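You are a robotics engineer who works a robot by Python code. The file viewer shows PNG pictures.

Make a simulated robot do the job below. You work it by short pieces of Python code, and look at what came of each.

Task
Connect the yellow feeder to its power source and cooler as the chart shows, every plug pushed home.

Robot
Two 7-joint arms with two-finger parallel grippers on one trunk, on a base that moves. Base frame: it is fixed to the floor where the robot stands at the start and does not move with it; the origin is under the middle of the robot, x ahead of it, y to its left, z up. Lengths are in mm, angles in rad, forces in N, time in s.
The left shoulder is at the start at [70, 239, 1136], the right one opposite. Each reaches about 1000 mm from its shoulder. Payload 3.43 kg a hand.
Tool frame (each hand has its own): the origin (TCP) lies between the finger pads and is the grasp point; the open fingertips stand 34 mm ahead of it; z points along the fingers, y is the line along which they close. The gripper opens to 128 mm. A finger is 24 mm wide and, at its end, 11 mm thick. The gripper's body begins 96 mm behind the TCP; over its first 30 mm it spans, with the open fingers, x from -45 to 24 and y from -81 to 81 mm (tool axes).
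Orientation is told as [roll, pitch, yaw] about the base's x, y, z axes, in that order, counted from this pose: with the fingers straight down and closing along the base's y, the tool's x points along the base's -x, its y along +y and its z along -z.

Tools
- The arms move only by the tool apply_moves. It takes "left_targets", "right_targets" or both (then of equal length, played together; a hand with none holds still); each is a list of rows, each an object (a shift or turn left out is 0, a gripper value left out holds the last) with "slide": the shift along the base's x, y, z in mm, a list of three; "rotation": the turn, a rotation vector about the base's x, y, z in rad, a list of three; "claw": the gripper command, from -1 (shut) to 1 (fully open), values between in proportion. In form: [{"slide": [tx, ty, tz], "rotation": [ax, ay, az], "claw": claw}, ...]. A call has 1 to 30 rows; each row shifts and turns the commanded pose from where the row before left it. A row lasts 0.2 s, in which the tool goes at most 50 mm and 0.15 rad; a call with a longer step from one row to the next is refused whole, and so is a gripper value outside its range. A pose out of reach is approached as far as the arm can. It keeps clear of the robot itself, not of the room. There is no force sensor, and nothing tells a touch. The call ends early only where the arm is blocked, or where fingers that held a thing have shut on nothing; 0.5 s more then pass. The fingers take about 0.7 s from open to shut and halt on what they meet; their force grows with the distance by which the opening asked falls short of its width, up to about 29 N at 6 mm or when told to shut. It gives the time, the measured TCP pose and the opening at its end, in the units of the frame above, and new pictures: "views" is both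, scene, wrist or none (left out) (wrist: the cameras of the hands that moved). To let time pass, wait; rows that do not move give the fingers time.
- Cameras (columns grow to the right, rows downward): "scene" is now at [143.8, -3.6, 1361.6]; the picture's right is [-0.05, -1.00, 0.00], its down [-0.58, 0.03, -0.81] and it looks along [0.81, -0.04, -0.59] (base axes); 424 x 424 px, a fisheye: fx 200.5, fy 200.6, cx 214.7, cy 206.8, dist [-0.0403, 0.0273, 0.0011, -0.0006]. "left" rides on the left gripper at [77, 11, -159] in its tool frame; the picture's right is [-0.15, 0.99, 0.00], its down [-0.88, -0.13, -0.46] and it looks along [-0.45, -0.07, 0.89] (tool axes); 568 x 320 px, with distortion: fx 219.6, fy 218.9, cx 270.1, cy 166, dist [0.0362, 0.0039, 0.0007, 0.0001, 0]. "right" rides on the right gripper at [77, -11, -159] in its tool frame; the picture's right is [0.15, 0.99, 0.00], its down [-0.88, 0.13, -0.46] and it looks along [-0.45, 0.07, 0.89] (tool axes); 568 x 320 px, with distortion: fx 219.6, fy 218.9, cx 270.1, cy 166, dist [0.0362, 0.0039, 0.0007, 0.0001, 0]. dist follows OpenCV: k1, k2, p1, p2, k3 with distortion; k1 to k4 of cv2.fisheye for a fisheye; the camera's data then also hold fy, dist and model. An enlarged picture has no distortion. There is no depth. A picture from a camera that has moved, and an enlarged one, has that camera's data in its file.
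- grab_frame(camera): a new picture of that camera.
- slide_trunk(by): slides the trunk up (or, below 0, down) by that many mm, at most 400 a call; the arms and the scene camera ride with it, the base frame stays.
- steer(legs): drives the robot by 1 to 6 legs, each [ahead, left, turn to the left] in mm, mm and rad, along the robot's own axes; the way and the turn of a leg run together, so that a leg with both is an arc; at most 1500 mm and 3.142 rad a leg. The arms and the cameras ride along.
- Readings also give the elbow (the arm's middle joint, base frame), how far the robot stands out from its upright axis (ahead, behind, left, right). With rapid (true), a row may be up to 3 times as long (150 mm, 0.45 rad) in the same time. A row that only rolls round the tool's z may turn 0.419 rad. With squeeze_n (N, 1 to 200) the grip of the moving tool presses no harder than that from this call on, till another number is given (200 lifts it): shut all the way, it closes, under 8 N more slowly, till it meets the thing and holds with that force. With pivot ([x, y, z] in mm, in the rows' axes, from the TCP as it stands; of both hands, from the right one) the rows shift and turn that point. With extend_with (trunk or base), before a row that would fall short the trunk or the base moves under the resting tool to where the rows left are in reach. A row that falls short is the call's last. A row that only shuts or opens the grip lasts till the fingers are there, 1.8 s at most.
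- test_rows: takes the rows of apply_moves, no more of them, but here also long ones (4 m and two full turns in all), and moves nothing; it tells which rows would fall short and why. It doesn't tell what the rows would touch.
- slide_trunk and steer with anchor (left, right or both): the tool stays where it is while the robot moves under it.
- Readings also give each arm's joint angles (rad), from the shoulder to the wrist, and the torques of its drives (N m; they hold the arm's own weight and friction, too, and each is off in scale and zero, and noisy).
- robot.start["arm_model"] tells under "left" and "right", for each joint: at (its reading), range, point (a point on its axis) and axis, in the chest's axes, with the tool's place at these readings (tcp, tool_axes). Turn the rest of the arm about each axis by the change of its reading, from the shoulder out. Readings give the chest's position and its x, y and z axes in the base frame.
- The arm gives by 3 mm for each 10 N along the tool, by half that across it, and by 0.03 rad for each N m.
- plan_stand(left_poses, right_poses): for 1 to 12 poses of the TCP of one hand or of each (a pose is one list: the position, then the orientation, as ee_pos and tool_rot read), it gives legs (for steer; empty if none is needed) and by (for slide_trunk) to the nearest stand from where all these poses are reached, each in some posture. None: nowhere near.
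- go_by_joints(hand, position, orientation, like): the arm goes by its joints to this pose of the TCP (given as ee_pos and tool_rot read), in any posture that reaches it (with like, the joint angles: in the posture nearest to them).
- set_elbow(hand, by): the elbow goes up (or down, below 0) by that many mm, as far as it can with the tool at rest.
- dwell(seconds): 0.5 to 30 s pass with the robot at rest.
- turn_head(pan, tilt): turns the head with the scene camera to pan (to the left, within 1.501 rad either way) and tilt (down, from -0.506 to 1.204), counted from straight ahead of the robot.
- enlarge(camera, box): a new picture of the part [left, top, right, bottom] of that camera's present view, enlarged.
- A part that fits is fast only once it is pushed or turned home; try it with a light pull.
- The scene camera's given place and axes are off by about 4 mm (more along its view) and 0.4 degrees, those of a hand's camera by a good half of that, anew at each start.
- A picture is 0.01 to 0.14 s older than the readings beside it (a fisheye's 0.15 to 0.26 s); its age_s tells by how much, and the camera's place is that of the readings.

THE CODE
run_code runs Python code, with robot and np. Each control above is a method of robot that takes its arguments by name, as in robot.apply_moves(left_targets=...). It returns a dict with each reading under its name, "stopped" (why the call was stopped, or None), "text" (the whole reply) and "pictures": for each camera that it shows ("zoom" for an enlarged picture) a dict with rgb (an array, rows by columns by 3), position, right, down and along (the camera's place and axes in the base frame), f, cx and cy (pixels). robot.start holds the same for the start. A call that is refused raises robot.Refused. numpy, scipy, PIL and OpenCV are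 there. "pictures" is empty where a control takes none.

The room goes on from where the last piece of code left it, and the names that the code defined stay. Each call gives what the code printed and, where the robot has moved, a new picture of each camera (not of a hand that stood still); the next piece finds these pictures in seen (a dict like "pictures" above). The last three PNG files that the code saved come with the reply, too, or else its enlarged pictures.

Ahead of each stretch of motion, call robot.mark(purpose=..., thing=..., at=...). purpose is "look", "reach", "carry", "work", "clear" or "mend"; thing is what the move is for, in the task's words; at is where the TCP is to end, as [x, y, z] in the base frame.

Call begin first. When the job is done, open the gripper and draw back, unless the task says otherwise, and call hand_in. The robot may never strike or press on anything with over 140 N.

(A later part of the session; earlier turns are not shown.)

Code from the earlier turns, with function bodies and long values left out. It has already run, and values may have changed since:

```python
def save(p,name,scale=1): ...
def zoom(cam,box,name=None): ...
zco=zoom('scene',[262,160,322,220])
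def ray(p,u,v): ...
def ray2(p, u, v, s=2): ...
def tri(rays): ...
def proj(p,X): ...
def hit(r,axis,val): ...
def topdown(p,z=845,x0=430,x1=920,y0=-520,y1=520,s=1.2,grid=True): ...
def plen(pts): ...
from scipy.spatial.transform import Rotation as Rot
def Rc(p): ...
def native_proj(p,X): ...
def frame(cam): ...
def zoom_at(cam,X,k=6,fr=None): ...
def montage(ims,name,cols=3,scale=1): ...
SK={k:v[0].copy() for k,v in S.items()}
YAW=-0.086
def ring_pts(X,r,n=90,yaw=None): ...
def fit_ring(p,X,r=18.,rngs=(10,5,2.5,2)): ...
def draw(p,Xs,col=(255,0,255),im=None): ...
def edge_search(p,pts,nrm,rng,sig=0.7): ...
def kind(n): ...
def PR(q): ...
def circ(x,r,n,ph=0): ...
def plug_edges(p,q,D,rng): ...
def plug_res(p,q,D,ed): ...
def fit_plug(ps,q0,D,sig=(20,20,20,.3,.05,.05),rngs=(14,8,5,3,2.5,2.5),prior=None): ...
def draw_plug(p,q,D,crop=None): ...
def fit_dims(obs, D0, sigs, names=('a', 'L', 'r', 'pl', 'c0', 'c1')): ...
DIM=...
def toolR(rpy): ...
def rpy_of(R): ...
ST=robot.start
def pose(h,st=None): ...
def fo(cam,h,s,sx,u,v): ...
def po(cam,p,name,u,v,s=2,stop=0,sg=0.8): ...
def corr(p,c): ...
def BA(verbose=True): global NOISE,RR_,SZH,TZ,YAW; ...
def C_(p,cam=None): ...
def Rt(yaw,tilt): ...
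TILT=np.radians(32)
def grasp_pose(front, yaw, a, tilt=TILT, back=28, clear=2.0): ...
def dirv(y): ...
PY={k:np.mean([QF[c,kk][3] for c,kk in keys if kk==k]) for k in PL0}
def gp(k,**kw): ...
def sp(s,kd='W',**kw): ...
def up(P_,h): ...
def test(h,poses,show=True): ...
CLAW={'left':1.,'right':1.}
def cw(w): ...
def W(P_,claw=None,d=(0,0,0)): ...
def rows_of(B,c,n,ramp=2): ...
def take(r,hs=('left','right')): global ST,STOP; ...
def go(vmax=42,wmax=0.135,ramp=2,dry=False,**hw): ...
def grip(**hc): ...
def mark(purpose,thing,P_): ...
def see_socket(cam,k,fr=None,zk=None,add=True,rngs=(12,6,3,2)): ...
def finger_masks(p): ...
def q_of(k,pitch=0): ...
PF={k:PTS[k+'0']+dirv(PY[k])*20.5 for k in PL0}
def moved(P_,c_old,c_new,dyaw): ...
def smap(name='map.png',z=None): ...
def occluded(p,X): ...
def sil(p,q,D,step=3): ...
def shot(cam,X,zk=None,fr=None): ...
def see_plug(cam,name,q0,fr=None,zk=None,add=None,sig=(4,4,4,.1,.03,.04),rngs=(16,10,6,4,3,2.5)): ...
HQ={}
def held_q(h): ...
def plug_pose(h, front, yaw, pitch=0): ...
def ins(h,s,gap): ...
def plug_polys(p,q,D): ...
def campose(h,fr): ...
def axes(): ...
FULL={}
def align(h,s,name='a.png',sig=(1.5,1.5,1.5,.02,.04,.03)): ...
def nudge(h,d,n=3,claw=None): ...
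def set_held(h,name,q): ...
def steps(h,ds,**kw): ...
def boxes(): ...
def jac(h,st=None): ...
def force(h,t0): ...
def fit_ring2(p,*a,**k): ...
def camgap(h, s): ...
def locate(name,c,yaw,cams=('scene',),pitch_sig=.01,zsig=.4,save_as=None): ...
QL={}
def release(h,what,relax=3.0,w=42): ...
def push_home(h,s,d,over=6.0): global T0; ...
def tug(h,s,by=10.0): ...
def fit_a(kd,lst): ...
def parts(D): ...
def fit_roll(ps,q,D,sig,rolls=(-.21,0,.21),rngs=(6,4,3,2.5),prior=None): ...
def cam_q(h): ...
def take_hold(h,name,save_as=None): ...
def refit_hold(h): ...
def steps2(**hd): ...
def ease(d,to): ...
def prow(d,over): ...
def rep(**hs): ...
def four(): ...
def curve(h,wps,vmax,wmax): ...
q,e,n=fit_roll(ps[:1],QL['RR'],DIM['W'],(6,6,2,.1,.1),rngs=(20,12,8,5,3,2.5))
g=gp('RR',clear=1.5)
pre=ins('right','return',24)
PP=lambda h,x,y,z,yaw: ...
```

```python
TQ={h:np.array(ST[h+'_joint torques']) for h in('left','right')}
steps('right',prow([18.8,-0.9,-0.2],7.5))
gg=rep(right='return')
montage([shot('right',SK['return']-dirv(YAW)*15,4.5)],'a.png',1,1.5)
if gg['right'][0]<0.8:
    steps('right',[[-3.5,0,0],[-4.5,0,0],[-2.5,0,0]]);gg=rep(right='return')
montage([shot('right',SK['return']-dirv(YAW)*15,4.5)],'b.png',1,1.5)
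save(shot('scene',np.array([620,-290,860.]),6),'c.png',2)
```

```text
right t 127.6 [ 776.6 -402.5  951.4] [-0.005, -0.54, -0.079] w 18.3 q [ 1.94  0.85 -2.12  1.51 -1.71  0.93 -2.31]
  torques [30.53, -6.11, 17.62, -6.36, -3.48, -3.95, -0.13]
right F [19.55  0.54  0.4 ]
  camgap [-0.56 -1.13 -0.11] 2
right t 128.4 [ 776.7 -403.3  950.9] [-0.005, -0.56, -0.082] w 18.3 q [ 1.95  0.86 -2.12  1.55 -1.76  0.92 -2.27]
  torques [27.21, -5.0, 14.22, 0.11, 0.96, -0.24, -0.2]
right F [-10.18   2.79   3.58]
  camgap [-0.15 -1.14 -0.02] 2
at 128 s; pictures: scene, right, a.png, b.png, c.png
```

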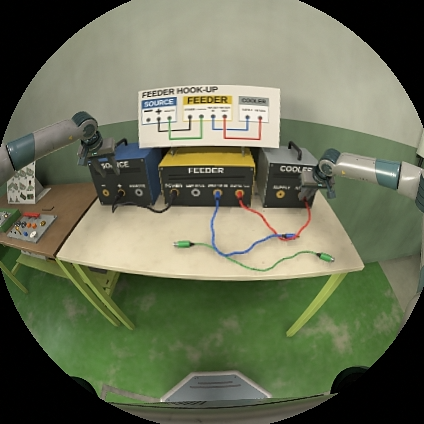

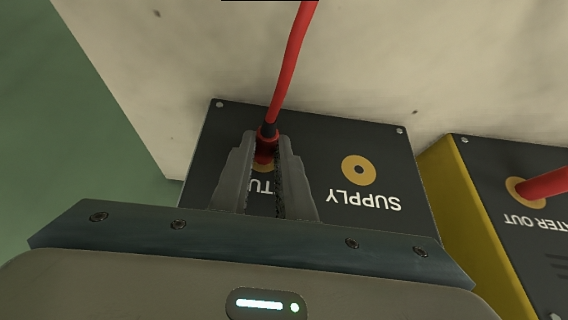

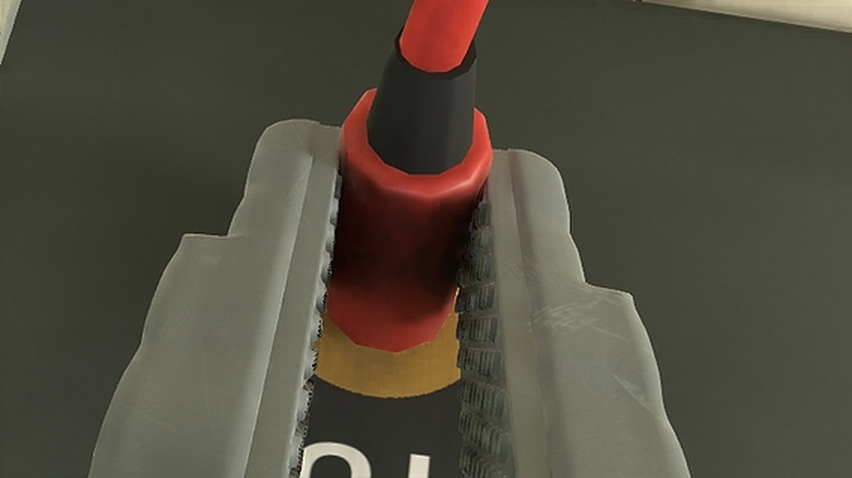

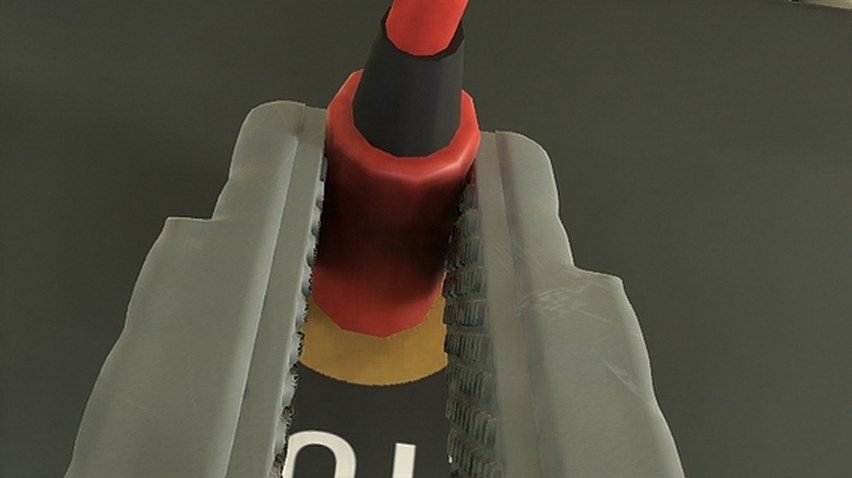

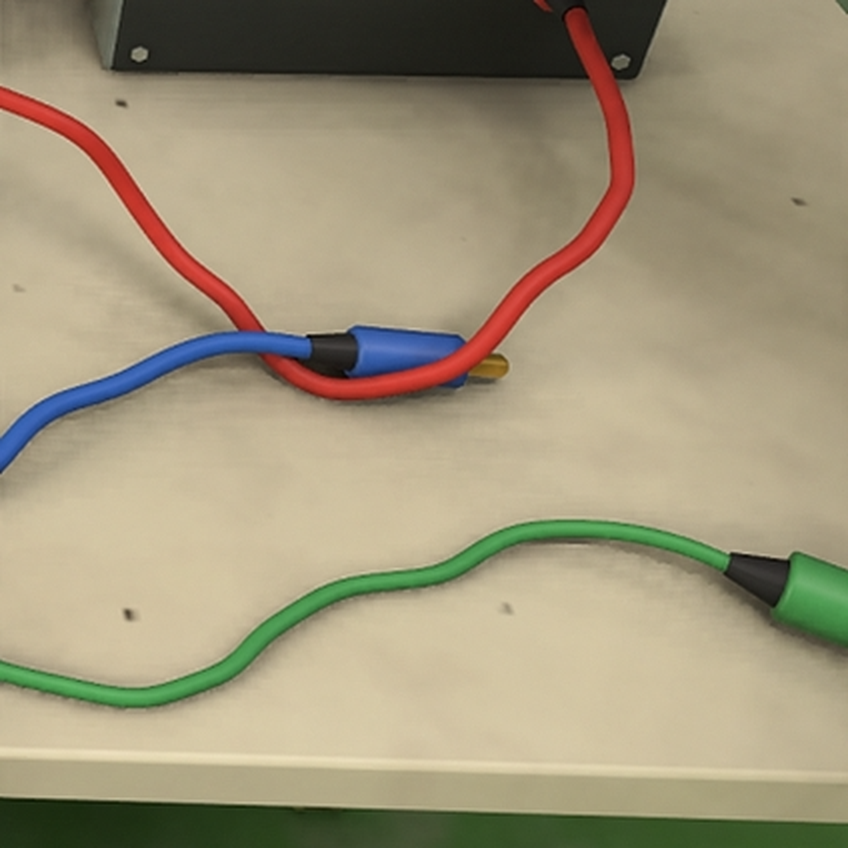

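```python
FULL['return']='RR'
q=locate('BR',(630,-295),-1.7,pitch_sig=.08,zsig=1.,save_as='a.png')
release('right','red cable plug',relax=3.5,w=38)
g=gp('BR');cur=pose('right')
mark('reach','blue cable plug',g)
go(right=[W(cur,None,(-14,2,46)),np.r_[685,-335,1000,0,-TILT,-1.0,np.nan],W(g,cw(32),(0,0,62))],wmax=.145)
c=QL['BR'][:3]-PR(QL['BR'])[:,0]*20
ph=shot('right',c,2.8);psn=shot('scene',c,8);save(ph,'b.png',2);save(psn,'c.png',2)
```

```text
BR front [ 633.53 -318.74  859.64] [-1.678, 0.077, 0.002] 0.22 66
right t 129.3 [ 777.  -401.5  952.9] [-0.004, -0.558, -0.079] w 38.4 q [ 1.95  0.86 -2.12  1.55 -1.75  0.92 -2.28]
right t 133.2 [ 638.2 -283.1  949.2] [0.005, -0.563, -1.681] w 32.0 q [ 1.96  0.46 -2.15  1.61 -1.48  1.68 -0.45]
  rows 15 err [ 0.85  0.   -0.12] [0.005, -0.004, -0.003]
at 133 s; pictures: scene, right, a.png, b.png, c.png
```

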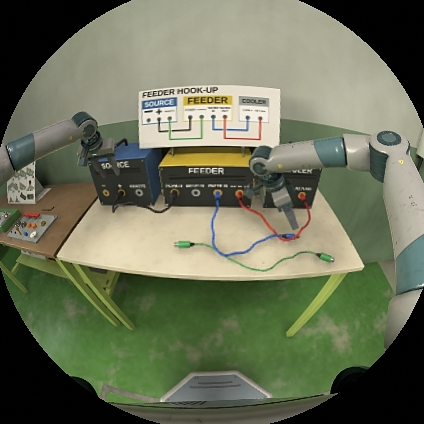

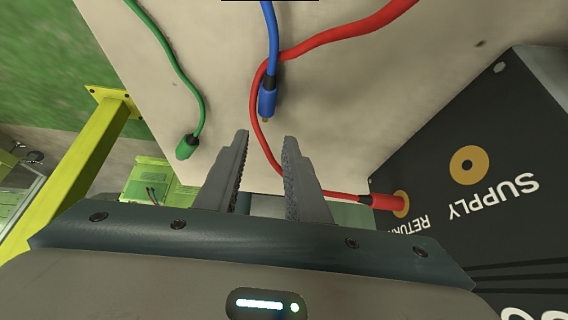

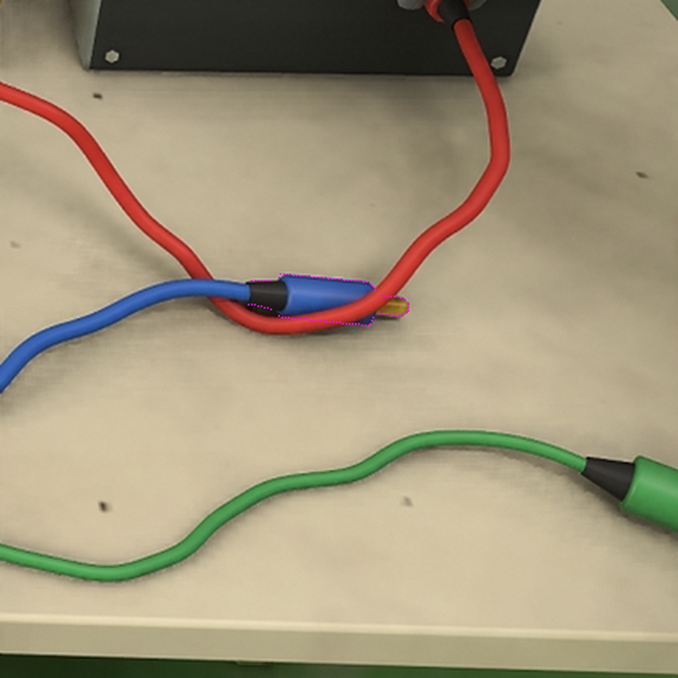

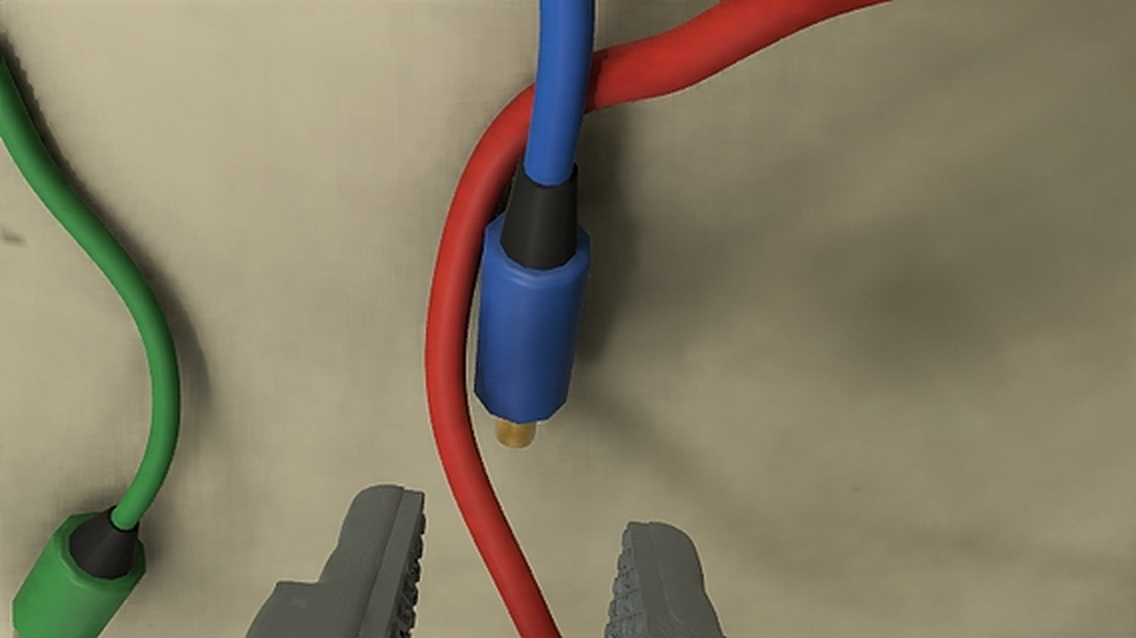

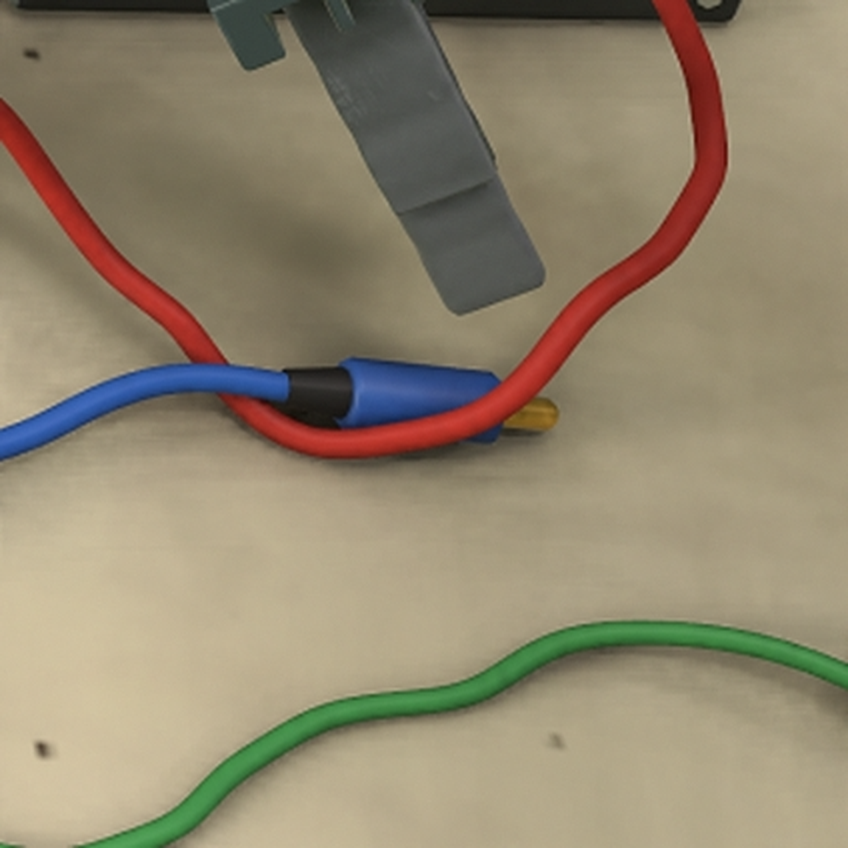

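```python
q,e,n=fit_roll([ph],QL['BR'],DIM['W'],(6,6,1.,.1,.1),rngs=(16,10,6,4,3,2.5));print('hand',q,q[3:].round(3).tolist(),e,n)
q2,e,n=fit_roll([psn],q,DIM['W'],(3,3,.7,.02,.1),rngs=(8,5,3));print('scene',q2,q2[3:].round(3).tolist(),e,n)
from scipy.interpolate import splprep,splev
def curve3d(pA,ptsA,pB,ptsB,sA=2,sB=2,shiftB=np.zeros(3)):
    tck,_=splprep(np.array(ptsB,float).T,s=0,k=min(3,len(ptsB)-1));B=np.array(splev(np.linspace(0,1,400),tck)).T;out=[]
    for a in ptsA:
        ra=ray2(pA,*a,sA);c=[]
        for b in B:
            o_,d_=ray2(pB,*b,sB);c.append(tri([ra,(o_+shiftB,d_)]))
        out.append(min(c,key=lambda x:x[1][0]))
    return out
hp=[(700,50),(610,78),(520,120),(487,170),(465,225),(450,290),(445,350),(450,410),(465,465),(490,530),(520,600)]
sp_=[(0,120),(60,205),(110,275),(170,320),(215,375),(260,417),(320,443),(380,442),(440,427),(490,410),(530,382),(570,330),(610,290),(660,255),(705,185)]
Rp=Rot.from_euler('z',q[3]).as_matrix()
for X,e in curve3d(ph,hp,psn,sp_,shiftB=q[:3]-q2[:3]):
    l=Rp.T@(X-q[:3]);print(X,'along,side,height',np.r_[l[:2],X[2]-TZ],e)
qBR=q
```

```text
hand [ 631.89 -320.83  858.9    -1.66    0.09    0.28] [-1.657, 0.095, 0.281] 0.15 94
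scene [ 633.1  -318.85  858.92   -1.66    0.1     0.25] [-1.663, 0.101, 0.251] 0.2 89
[ 659.11 -241.83  867.65] along,side,height [-81.05  20.35  17.58] [0.03, 0.03]
[ 646.11 -255.6   854.29] along,side,height [-66.21   8.58   4.22] [0.01, 0.01]
[ 631.55 -263.38  855.18] along,side,height [-57.22  -5.26   5.11] [0.07, 0.07]
[ 625.67 -273.87  854.41] along,side,height [-46.26 -10.22   4.34] [0.11, 0.11]
[ 621.76 -283.45  857.4 ] along,side,height [-36.38 -13.29   7.33] [0.0, 0.0]
[ 619.15 -293.88  862.84] along,side,height [-25.77 -14.99  12.78] [0.1, 0.1]
[ 618.25 -304.09  867.8 ] along,side,height [-15.51 -15.02  17.74] [0.12, 0.12]
[ 619.17 -314.81  872.59] along,side,height [ -4.92 -13.19  22.52] [0.14, 0.14]
[ 622.47 -324.06  878.66] along,side,height [ 4.02 -9.11 28.59] [0.12, 0.12]
[ 628.19 -332.52  887.9 ] along,side,height [11.96 -2.68 37.83] [0.1, 0.1]
[ 634.99 -343.97  896.57] along,side,height [22.78  5.08 46.5 ] [0.13, 0.13]
at 133 s; pictures: none, as the robot has not moved
```

```python
def corner_pose(q,along,side,height,tilt=TILT):
    R=Rt(q[3],tilt);c=np.r_[q[:2],TZ+height]+dirv(q[3])*along+dirv(q[3]+np.pi/2)*side
    return c-R@[12,0,34],R
a=corner_pose(qBR,-31,0,12.5);b=corner_pose(qBR,-31,26,12)
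mark('reach','blue cable plug (nudged clear of the red cable)',b)
go(right=[W(a,None,(0,0,8)),W(corner_pose(qBR,-31,3,12)),W(b)],vmax=13)
c=qBR[:3]-dirv(qBR[3])*20+dirv(qBR[3]+np.pi/2)*19
ph=shot('right',c,3);psn=shot('scene',c,8)
q0=qBR.copy();q0[:3]+=dirv(qBR[3]+np.pi/2)*19
q,e,n=fit_roll([ph],q0,DIM['W'],(6,6,1.,.2,.1),rngs=(24,16,10,6,4,3,2.5));print('hand',q,q[3:].round(3).tolist(),e,n)
save({'rgb':draw_plug(ph,q,DIM['W'])},'b.png',2);save(psn,'c.png',2)
```

```text
right t 135.2 [ 660.8 -285.6  895.8] [-0.003, -0.556, -1.658] w 32.1 q [ 1.86  0.43 -2.16  1.52 -1.54  1.62 -0.49]
  rows 8 err [-0.32 -1.24 -1.46] [-0.003, 0.003, -0.001]
hand [ 654.79 -319.77  858.26   -1.58    0.14   -0.33] [-1.582, 0.144, -0.335] 0.11 88
at 135 s; pictures: scene, right, b.png, c.png
```

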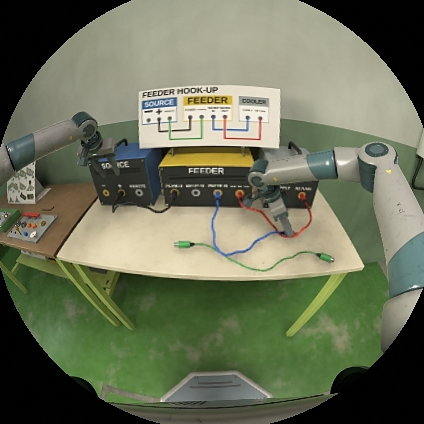

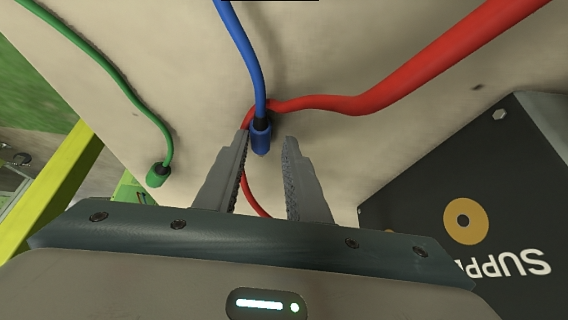

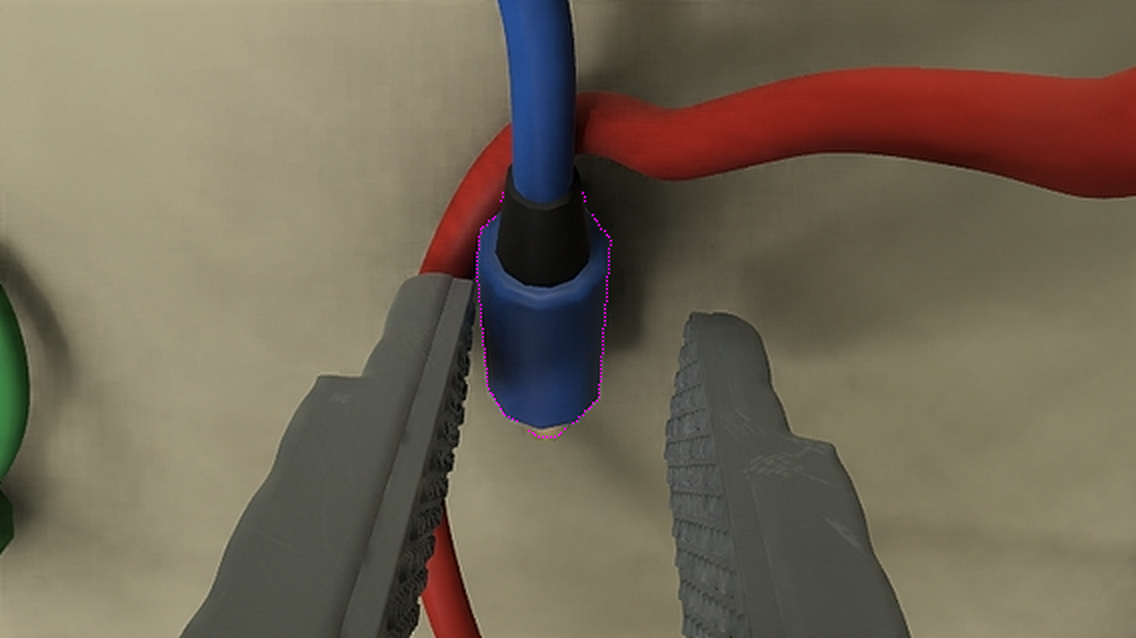

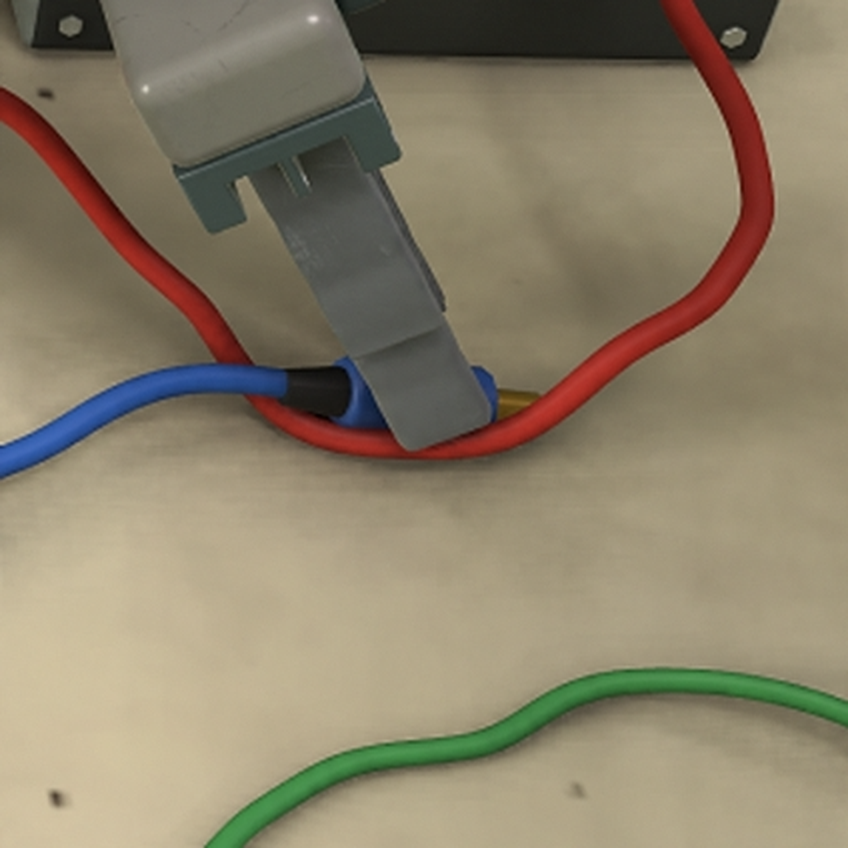

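```python
qBR=q
b=corner_pose(qBR,-39.5,4.5,9.8,tilt=np.radians(9))
mark('reach','blue cable plug',b)
go(right=[W(b,cw(28))],vmax=12,wmax=.11)
c=qBR[:3]-dirv(qBR[3])*20
ph=shot('right',c,3.3);psn=shot('scene',c,8)
q,e,n=fit_roll([ph],qBR,DIM['W'],(6,6,1.,.2,.1),rngs=(24,16,10,6,4,3,2.5));print('hand',q,q[3:].round(3).tolist(),e,n)
t,R=campose('right',frame('right'))
for sx in(12,-12):print('finger corner in plug frame',PR(np.r_[q[:5],0]).T@(t+R@[sx,0,34]-q[:3]),'height',(t+R@[sx,0,34])[2]-TZ)
save({'rgb':draw_plug(ph,q,DIM['W'])},'b.png',2);save(psn,'c.png',2)
```

```text
right t 136.8 [ 659.7 -287.4  895.7] [-0.002, -0.159, -1.579] w 29.5 q [ 1.85  0.65 -2.04  1.59 -1.45  1.4  -0.68]
  rows 6 err [ 0.05 -0.55  0.37] [-0.002, -0.002, 0.003]
hand [ 654.27 -319.08  858.28   -1.61    0.14    0.26] [-1.606, 0.138, 0.264] 0.28 119
finger corner in plug frame [-37.93   4.5   -2.04] height 11.398098431745552
finger corner in plug frame [-14.98   5.15   4.98] height 15.19603851551858
at 137 s; pictures: scene, right, b.png, c.png
```

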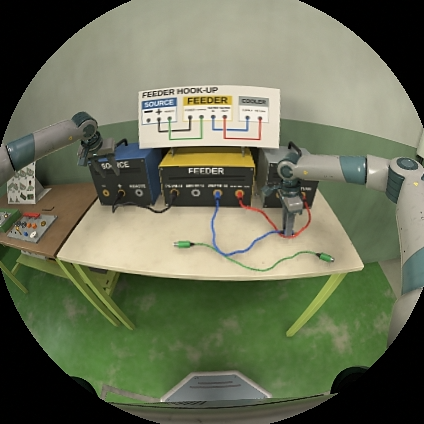

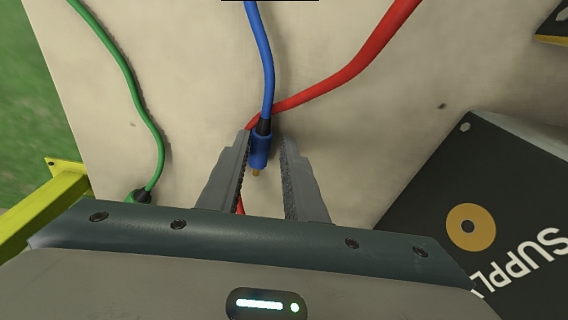

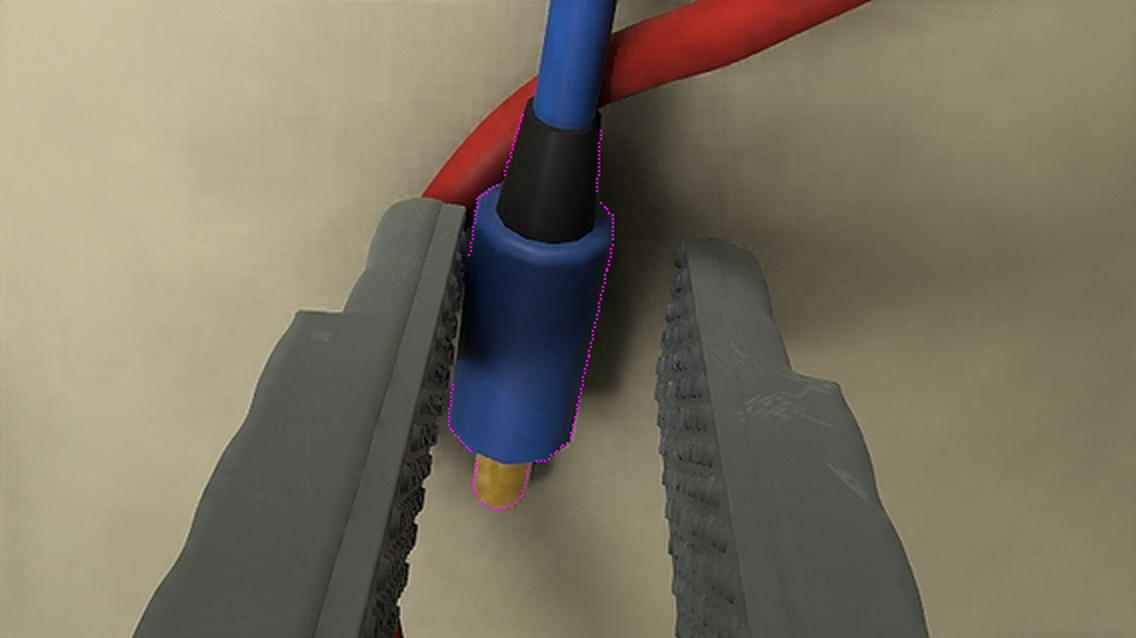

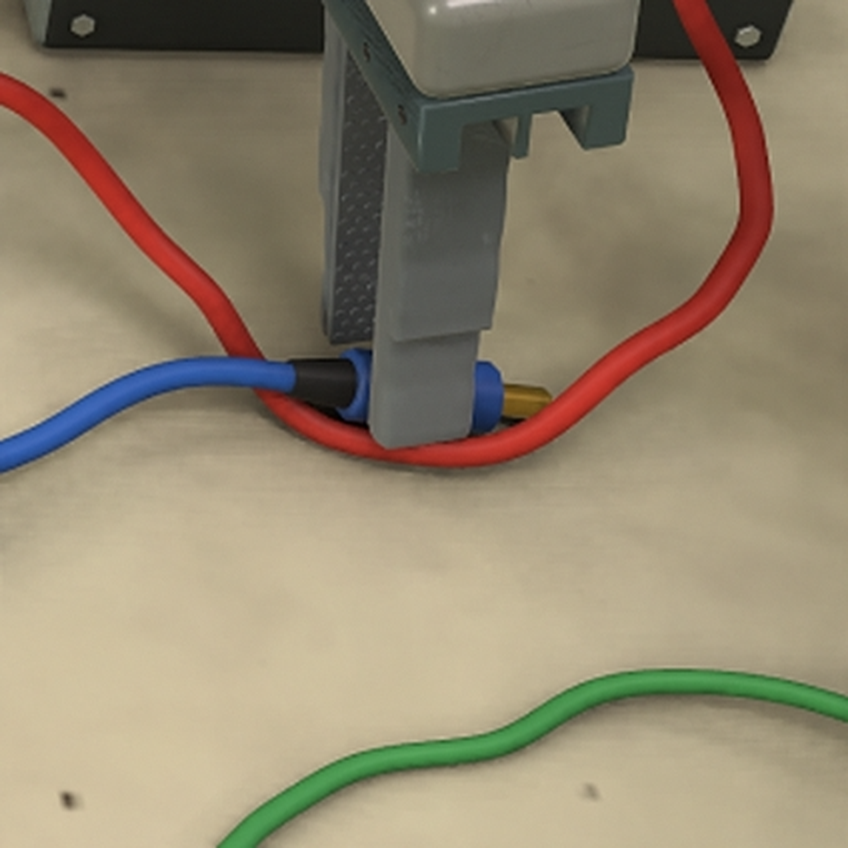

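```python
qBR=q;QL['BR']=q
take(robot.apply_moves(right_targets=[{'slide':[0.5,0,-2.2]},{'slide':[0.5,0,-1.8]},{'claw':-1}]),['right']);CLAW['right']=-1
t,R=campose('right',frame('right'));q0=qBR.copy();loc=R.T@(q0[:3]-t);loc[1]=0;q0[:3]=t+R@loc;q0[3]=rpy_of(R)[2]
c=q0[:3]-dirv(q0[3])*20;ph=shot('right',c,3.3);psn=shot('scene',c,8)
q,e,n=fit_roll([ph],q0,DIM['W'],(4,4,1.,.03,.1),rolls=(-.31,-.15,0,.15),rngs=(16,10,6,4,3,2.5));print('hand',q,q[3:].round(3).tolist(),e,n)
q2,e,n=fit_roll([psn],q,DIM['W'],(3,3,.7,.005,.1),rngs=(8,5,3));print('scene',q2,q2[3:].round(3).tolist(),e,n)
for sx in(12,-12):print('finger corner in plug frame',PR(np.r_[q[:5],0]).T@(t+R@[sx,0,34]-q[:3]),'height',(t+R@[sx,0,34])[2]-TZ)
save({'rgb':draw_plug(ph,q,DIM['W'])},'b.png',2);save({'rgb':draw_plug(psn,q2,DIM['W'])},'c.png',2)
```

```text
right t 137.7 [ 659.1 -288.1  892.4] [0.002, -0.161, -1.579] w 18.5 q [ 1.85  0.65 -2.04  1.6  -1.46  1.4  -0.68]
hand [ 657.73 -320.5   858.09   -1.59    0.12    0.24] [-1.591, 0.123, 0.244] 0.24 71
scene [ 659.96 -319.49  858.2    -1.59    0.13   -0.21] [-1.591, 0.129, -0.206] 0.21 48
finger corner in plug frame [-38.97   0.05  -5.01] height 7.837742942835803
finger corner in plug frame [-15.92   0.32   1.66] height 11.634035781875014
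at 138 s; pictures: scene, right, b.png, c.png
```

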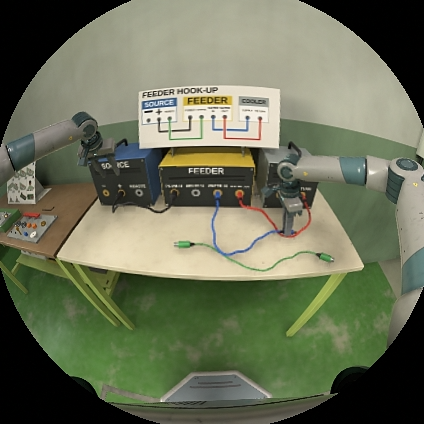

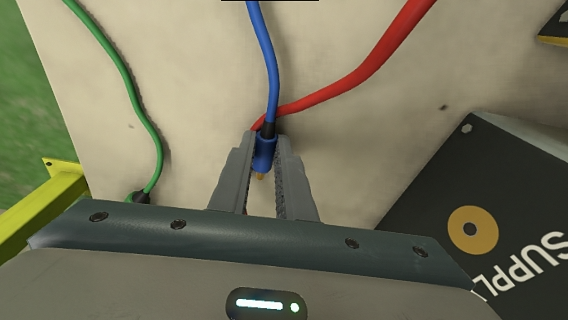

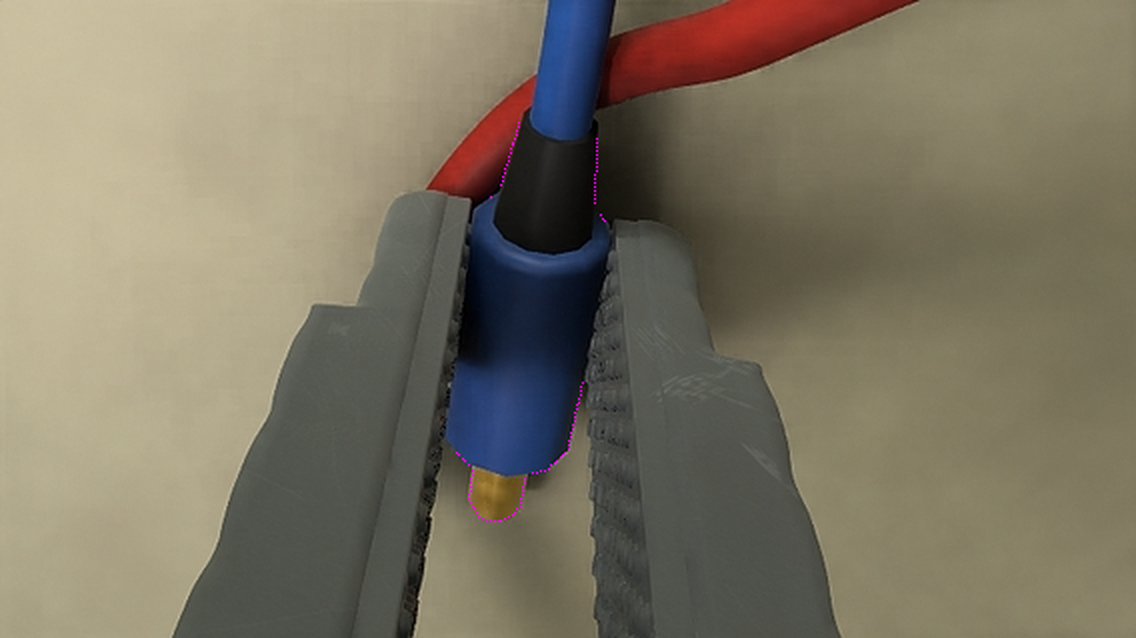

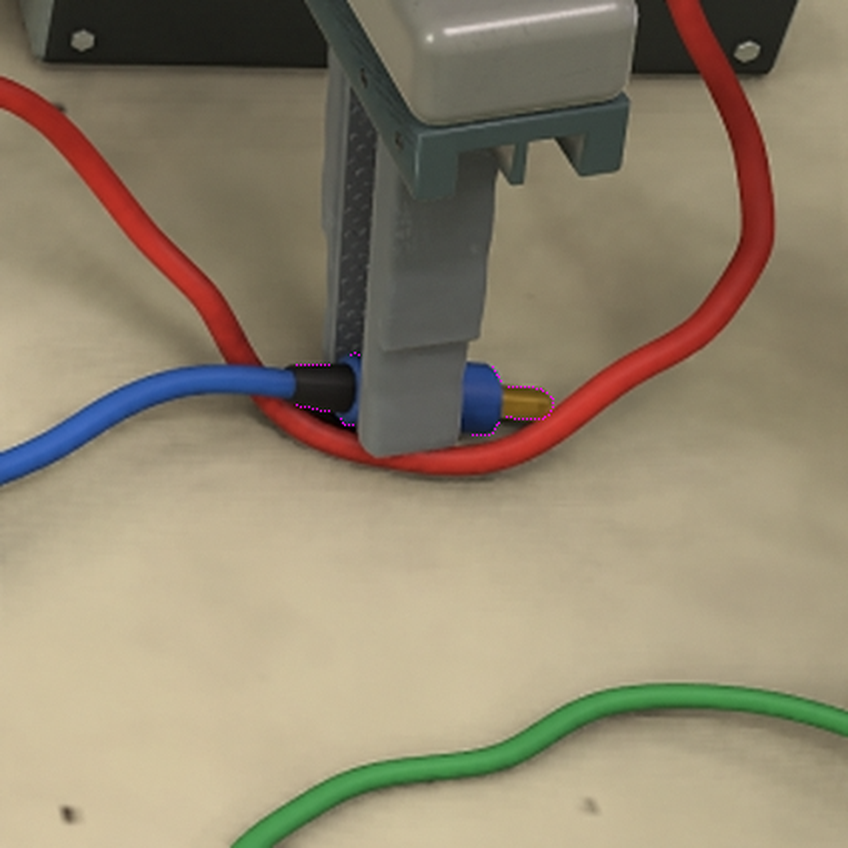

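```python
set_held('right','BR',q)
print('cooler top z',hit(ray2(C_(zco,'scene'),500,126),0,818))
pre=ins('right','supply',25);cur=pose('right')
mark('carry','blue cable plug to cooler SUPPLY',pre)
go(right=[W(cur,None,(10,10,32)),PP('right',735,-315,82,-0.75),W(pre,None,(-12,1,1)),W(pre)],wmax=.14,vmax=30)
refit_hold('right')
d=align('right','supply')
smap();
```

```text
in hand [-26.82  -0.49  40.03] axis [-0.96, -0.011, 0.278]
cooler top z [ 818.   -364.02 1065.9 ]
right t 141.2 [ 763.1 -298.6  954.6] [0.002, -0.271, -0.081] w 18.5 q [ 1.85  0.67 -1.93  1.41 -1.52  1.24 -2.33]
  rows 15 err [ 2.33  1.64 -0.76] [0.002, 0.011, 0.001]
BR shift [ 0.46 -0.11 -0.48] [-0.    0.01 -0.41] 0.28 84
in hand [-27.11  -0.56  40.48] axis [-0.958, -0.015, 0.286]
 plug shift in hand (along,left,up) [-0.01 -0.09 -0.01] yaw-err,pitch -0.015 0.021 0.26 89
 nb return [-1.09  0.24 -0.02] 0.11 126
 nb wout [-0.72 -0.35  0.32] 0.12 127
 own [-0.95 -0.02  0.11] 0.11 60
 gap, left, up to go: [21.81 -2.49  0.89]
at 142 s; pictures: scene, right, a.png, map.png
```

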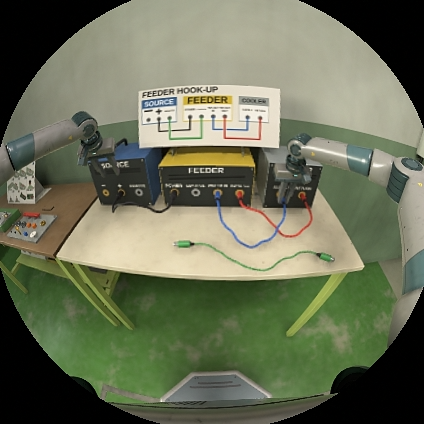

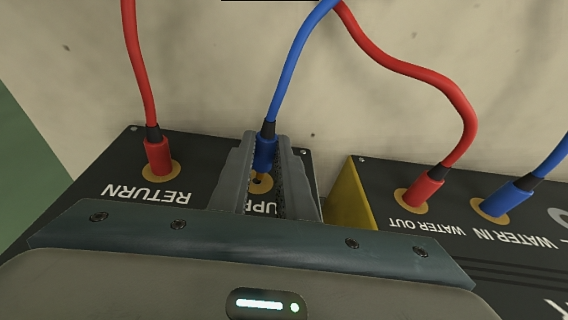

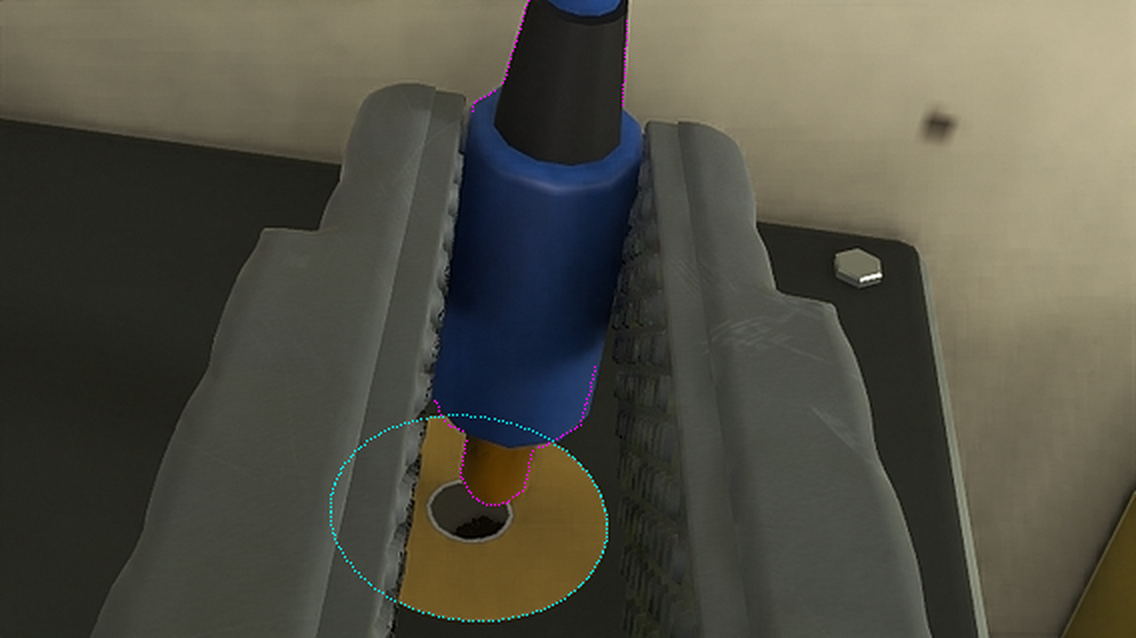

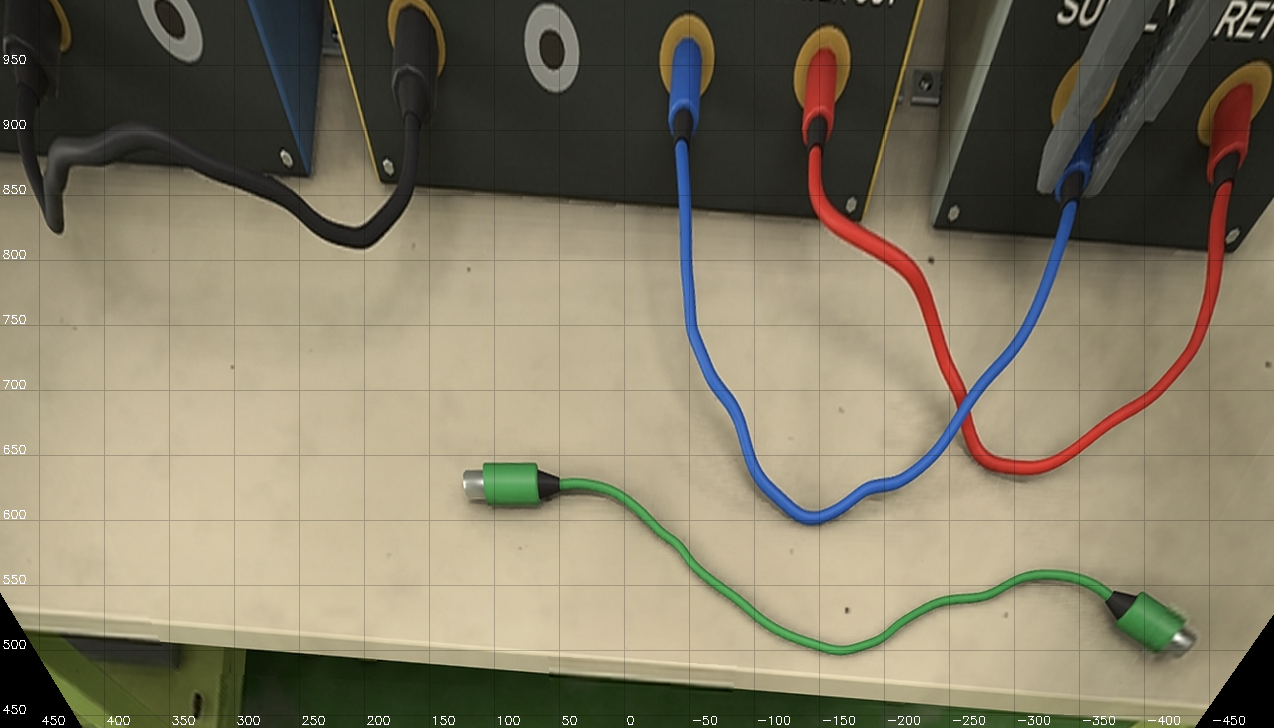

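```python
def ease_rot(h,d,to,dyaw,dpitch):
    t,R=pose(h);pv=R@(HQ[h][0]+HQ[h][1][:,0]*9);rv=np.array([0,0,dyaw])+dirv(YAW+np.pi/2)*dpitch
    rows=[{'slide':(axes().T@np.array(x)).tolist(),'rotation':(rv/2).tolist()} for x in ease(d,to)]
    take(robot.apply_moves(**{h+'_targets':rows},pivot=pv.tolist()),[h])
mark('work','blue cable plug into cooler SUPPLY',ins('right','supply',0))
ease_rot('right',d,19.8,0.01,-0.025)
d=align('right','supply')
```

```text
right t 143.0 [ 764.1 -300.9  956.2] [0.003, -0.297, -0.073] w 18.5 q [ 1.85  0.68 -1.93  1.43 -1.55  1.22 -2.33]
 plug shift in hand (along,left,up) [ 0.09 -0.05 -0.02] yaw-err,pitch -0.002 -0.007 0.24 84
 nb return [-1.93  0.81 -0.22] 0.12 126
 nb wout [-1.95  0.22  0.04] 0.11 127
 own [-1.9   0.54 -0.14] 0.08 46
 gap, left, up to go: [20.85 -0.08 -0.66]
at 143 s; pictures: scene, right, a.png
```

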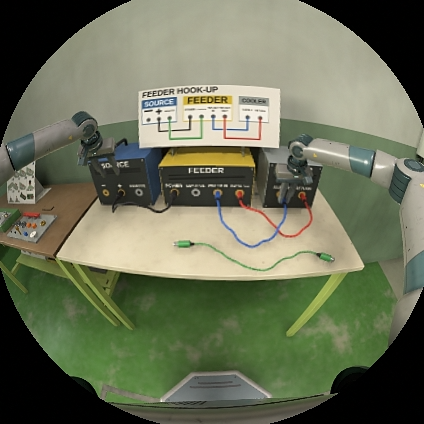

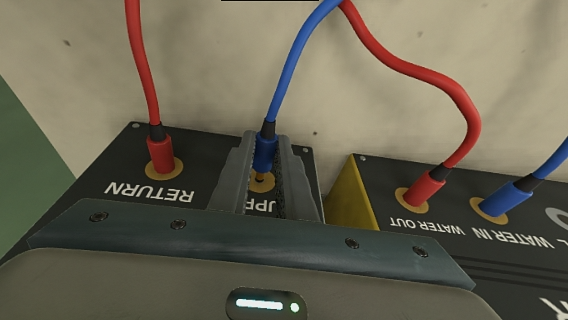

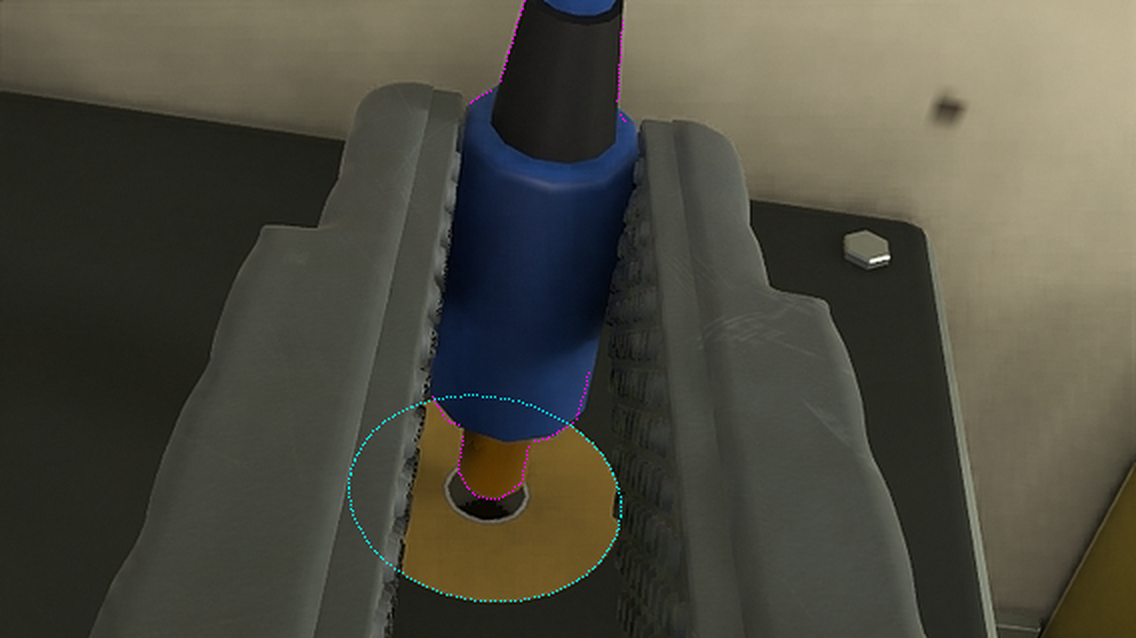

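```python
steps('right',[[2,-0.3,-0.2],[3,0,0],[2,0,0]])
d=align('right','supply')
TQ={h:np.array(ST[h+'_joint torques']) for h in('left','right')}
if d[0]<15.5:
    steps('right',prow([d[0],0,0],7.5))
    gg=rep(right='supply')
    if gg['right'][0]<0.8:
        steps('right',[[-3.5,0,0],[-4.5,0,0],[-2,0,0]]);gg=rep(right='supply')
    align('right','supply','b.png')
```

```text
right t 144.0 [ 770.3 -301.2  955.1] [0.003, -0.296, -0.071] w 18.5 q [ 1.85  0.67 -1.92  1.4  -1.54  1.22 -2.35]
  torques [30.71, -2.21, 14.84, -2.72, -1.06, -0.55, -0.12]
 plug shift in hand (along,left,up) [ 0.19  0.45 -0.17] yaw-err,pitch 0.007 -0.008 0.29 78
 nb return [-1.53  0.03 -0.3 ] 0.11 127
 nb wout [-1.32 -0.59 -0.51] 0.12 127
 own [-1.47 -0.26 -0.36] 0.07 42
 gap, left, up to go: [14.62 -0.64 -0.03]
right t 145.8 [ 787.1 -302.8  955.8] [0.003, -0.273, -0.072] w 18.5 q [ 1.82  0.62 -1.91  1.28 -1.5   1.24 -2.42]
  torques [37.13, -2.69, 17.95, -6.88, -4.84, -5.32, -0.2]
right F [22.98  0.99  1.94]
  camgap [-0.88  0.26  0.43] 2
right t 146.7 [ 786.  -303.5  954.6] [0.001, -0.297, -0.071] w 18.5 q [ 1.83  0.65 -1.91  1.33 -1.53  1.22 -2.39]
  torques [32.79, -1.99, 15.13, -1.37, -0.01, 0.09, -0.1]
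right F [-6.07  0.53  4.03]
  camgap [-0.96  0.32  0.61] 2
 plug shift in hand (along,left,up) [ 0.15  0.37 -0.22] yaw-err,pitch 0.006 -0.01 0.09 35
 nb return [-1.66  0.59  0.5 ] 0.13 126
 nb wout [-1.54 -0.02  0.74] 0.12 127
 own [-1.59  0.34  0.59] 0.06 21
 gap, left, up to go: [-1.07 -0.19  0.77]
at 147 s; pictures: scene, right, a.png, b.png
```

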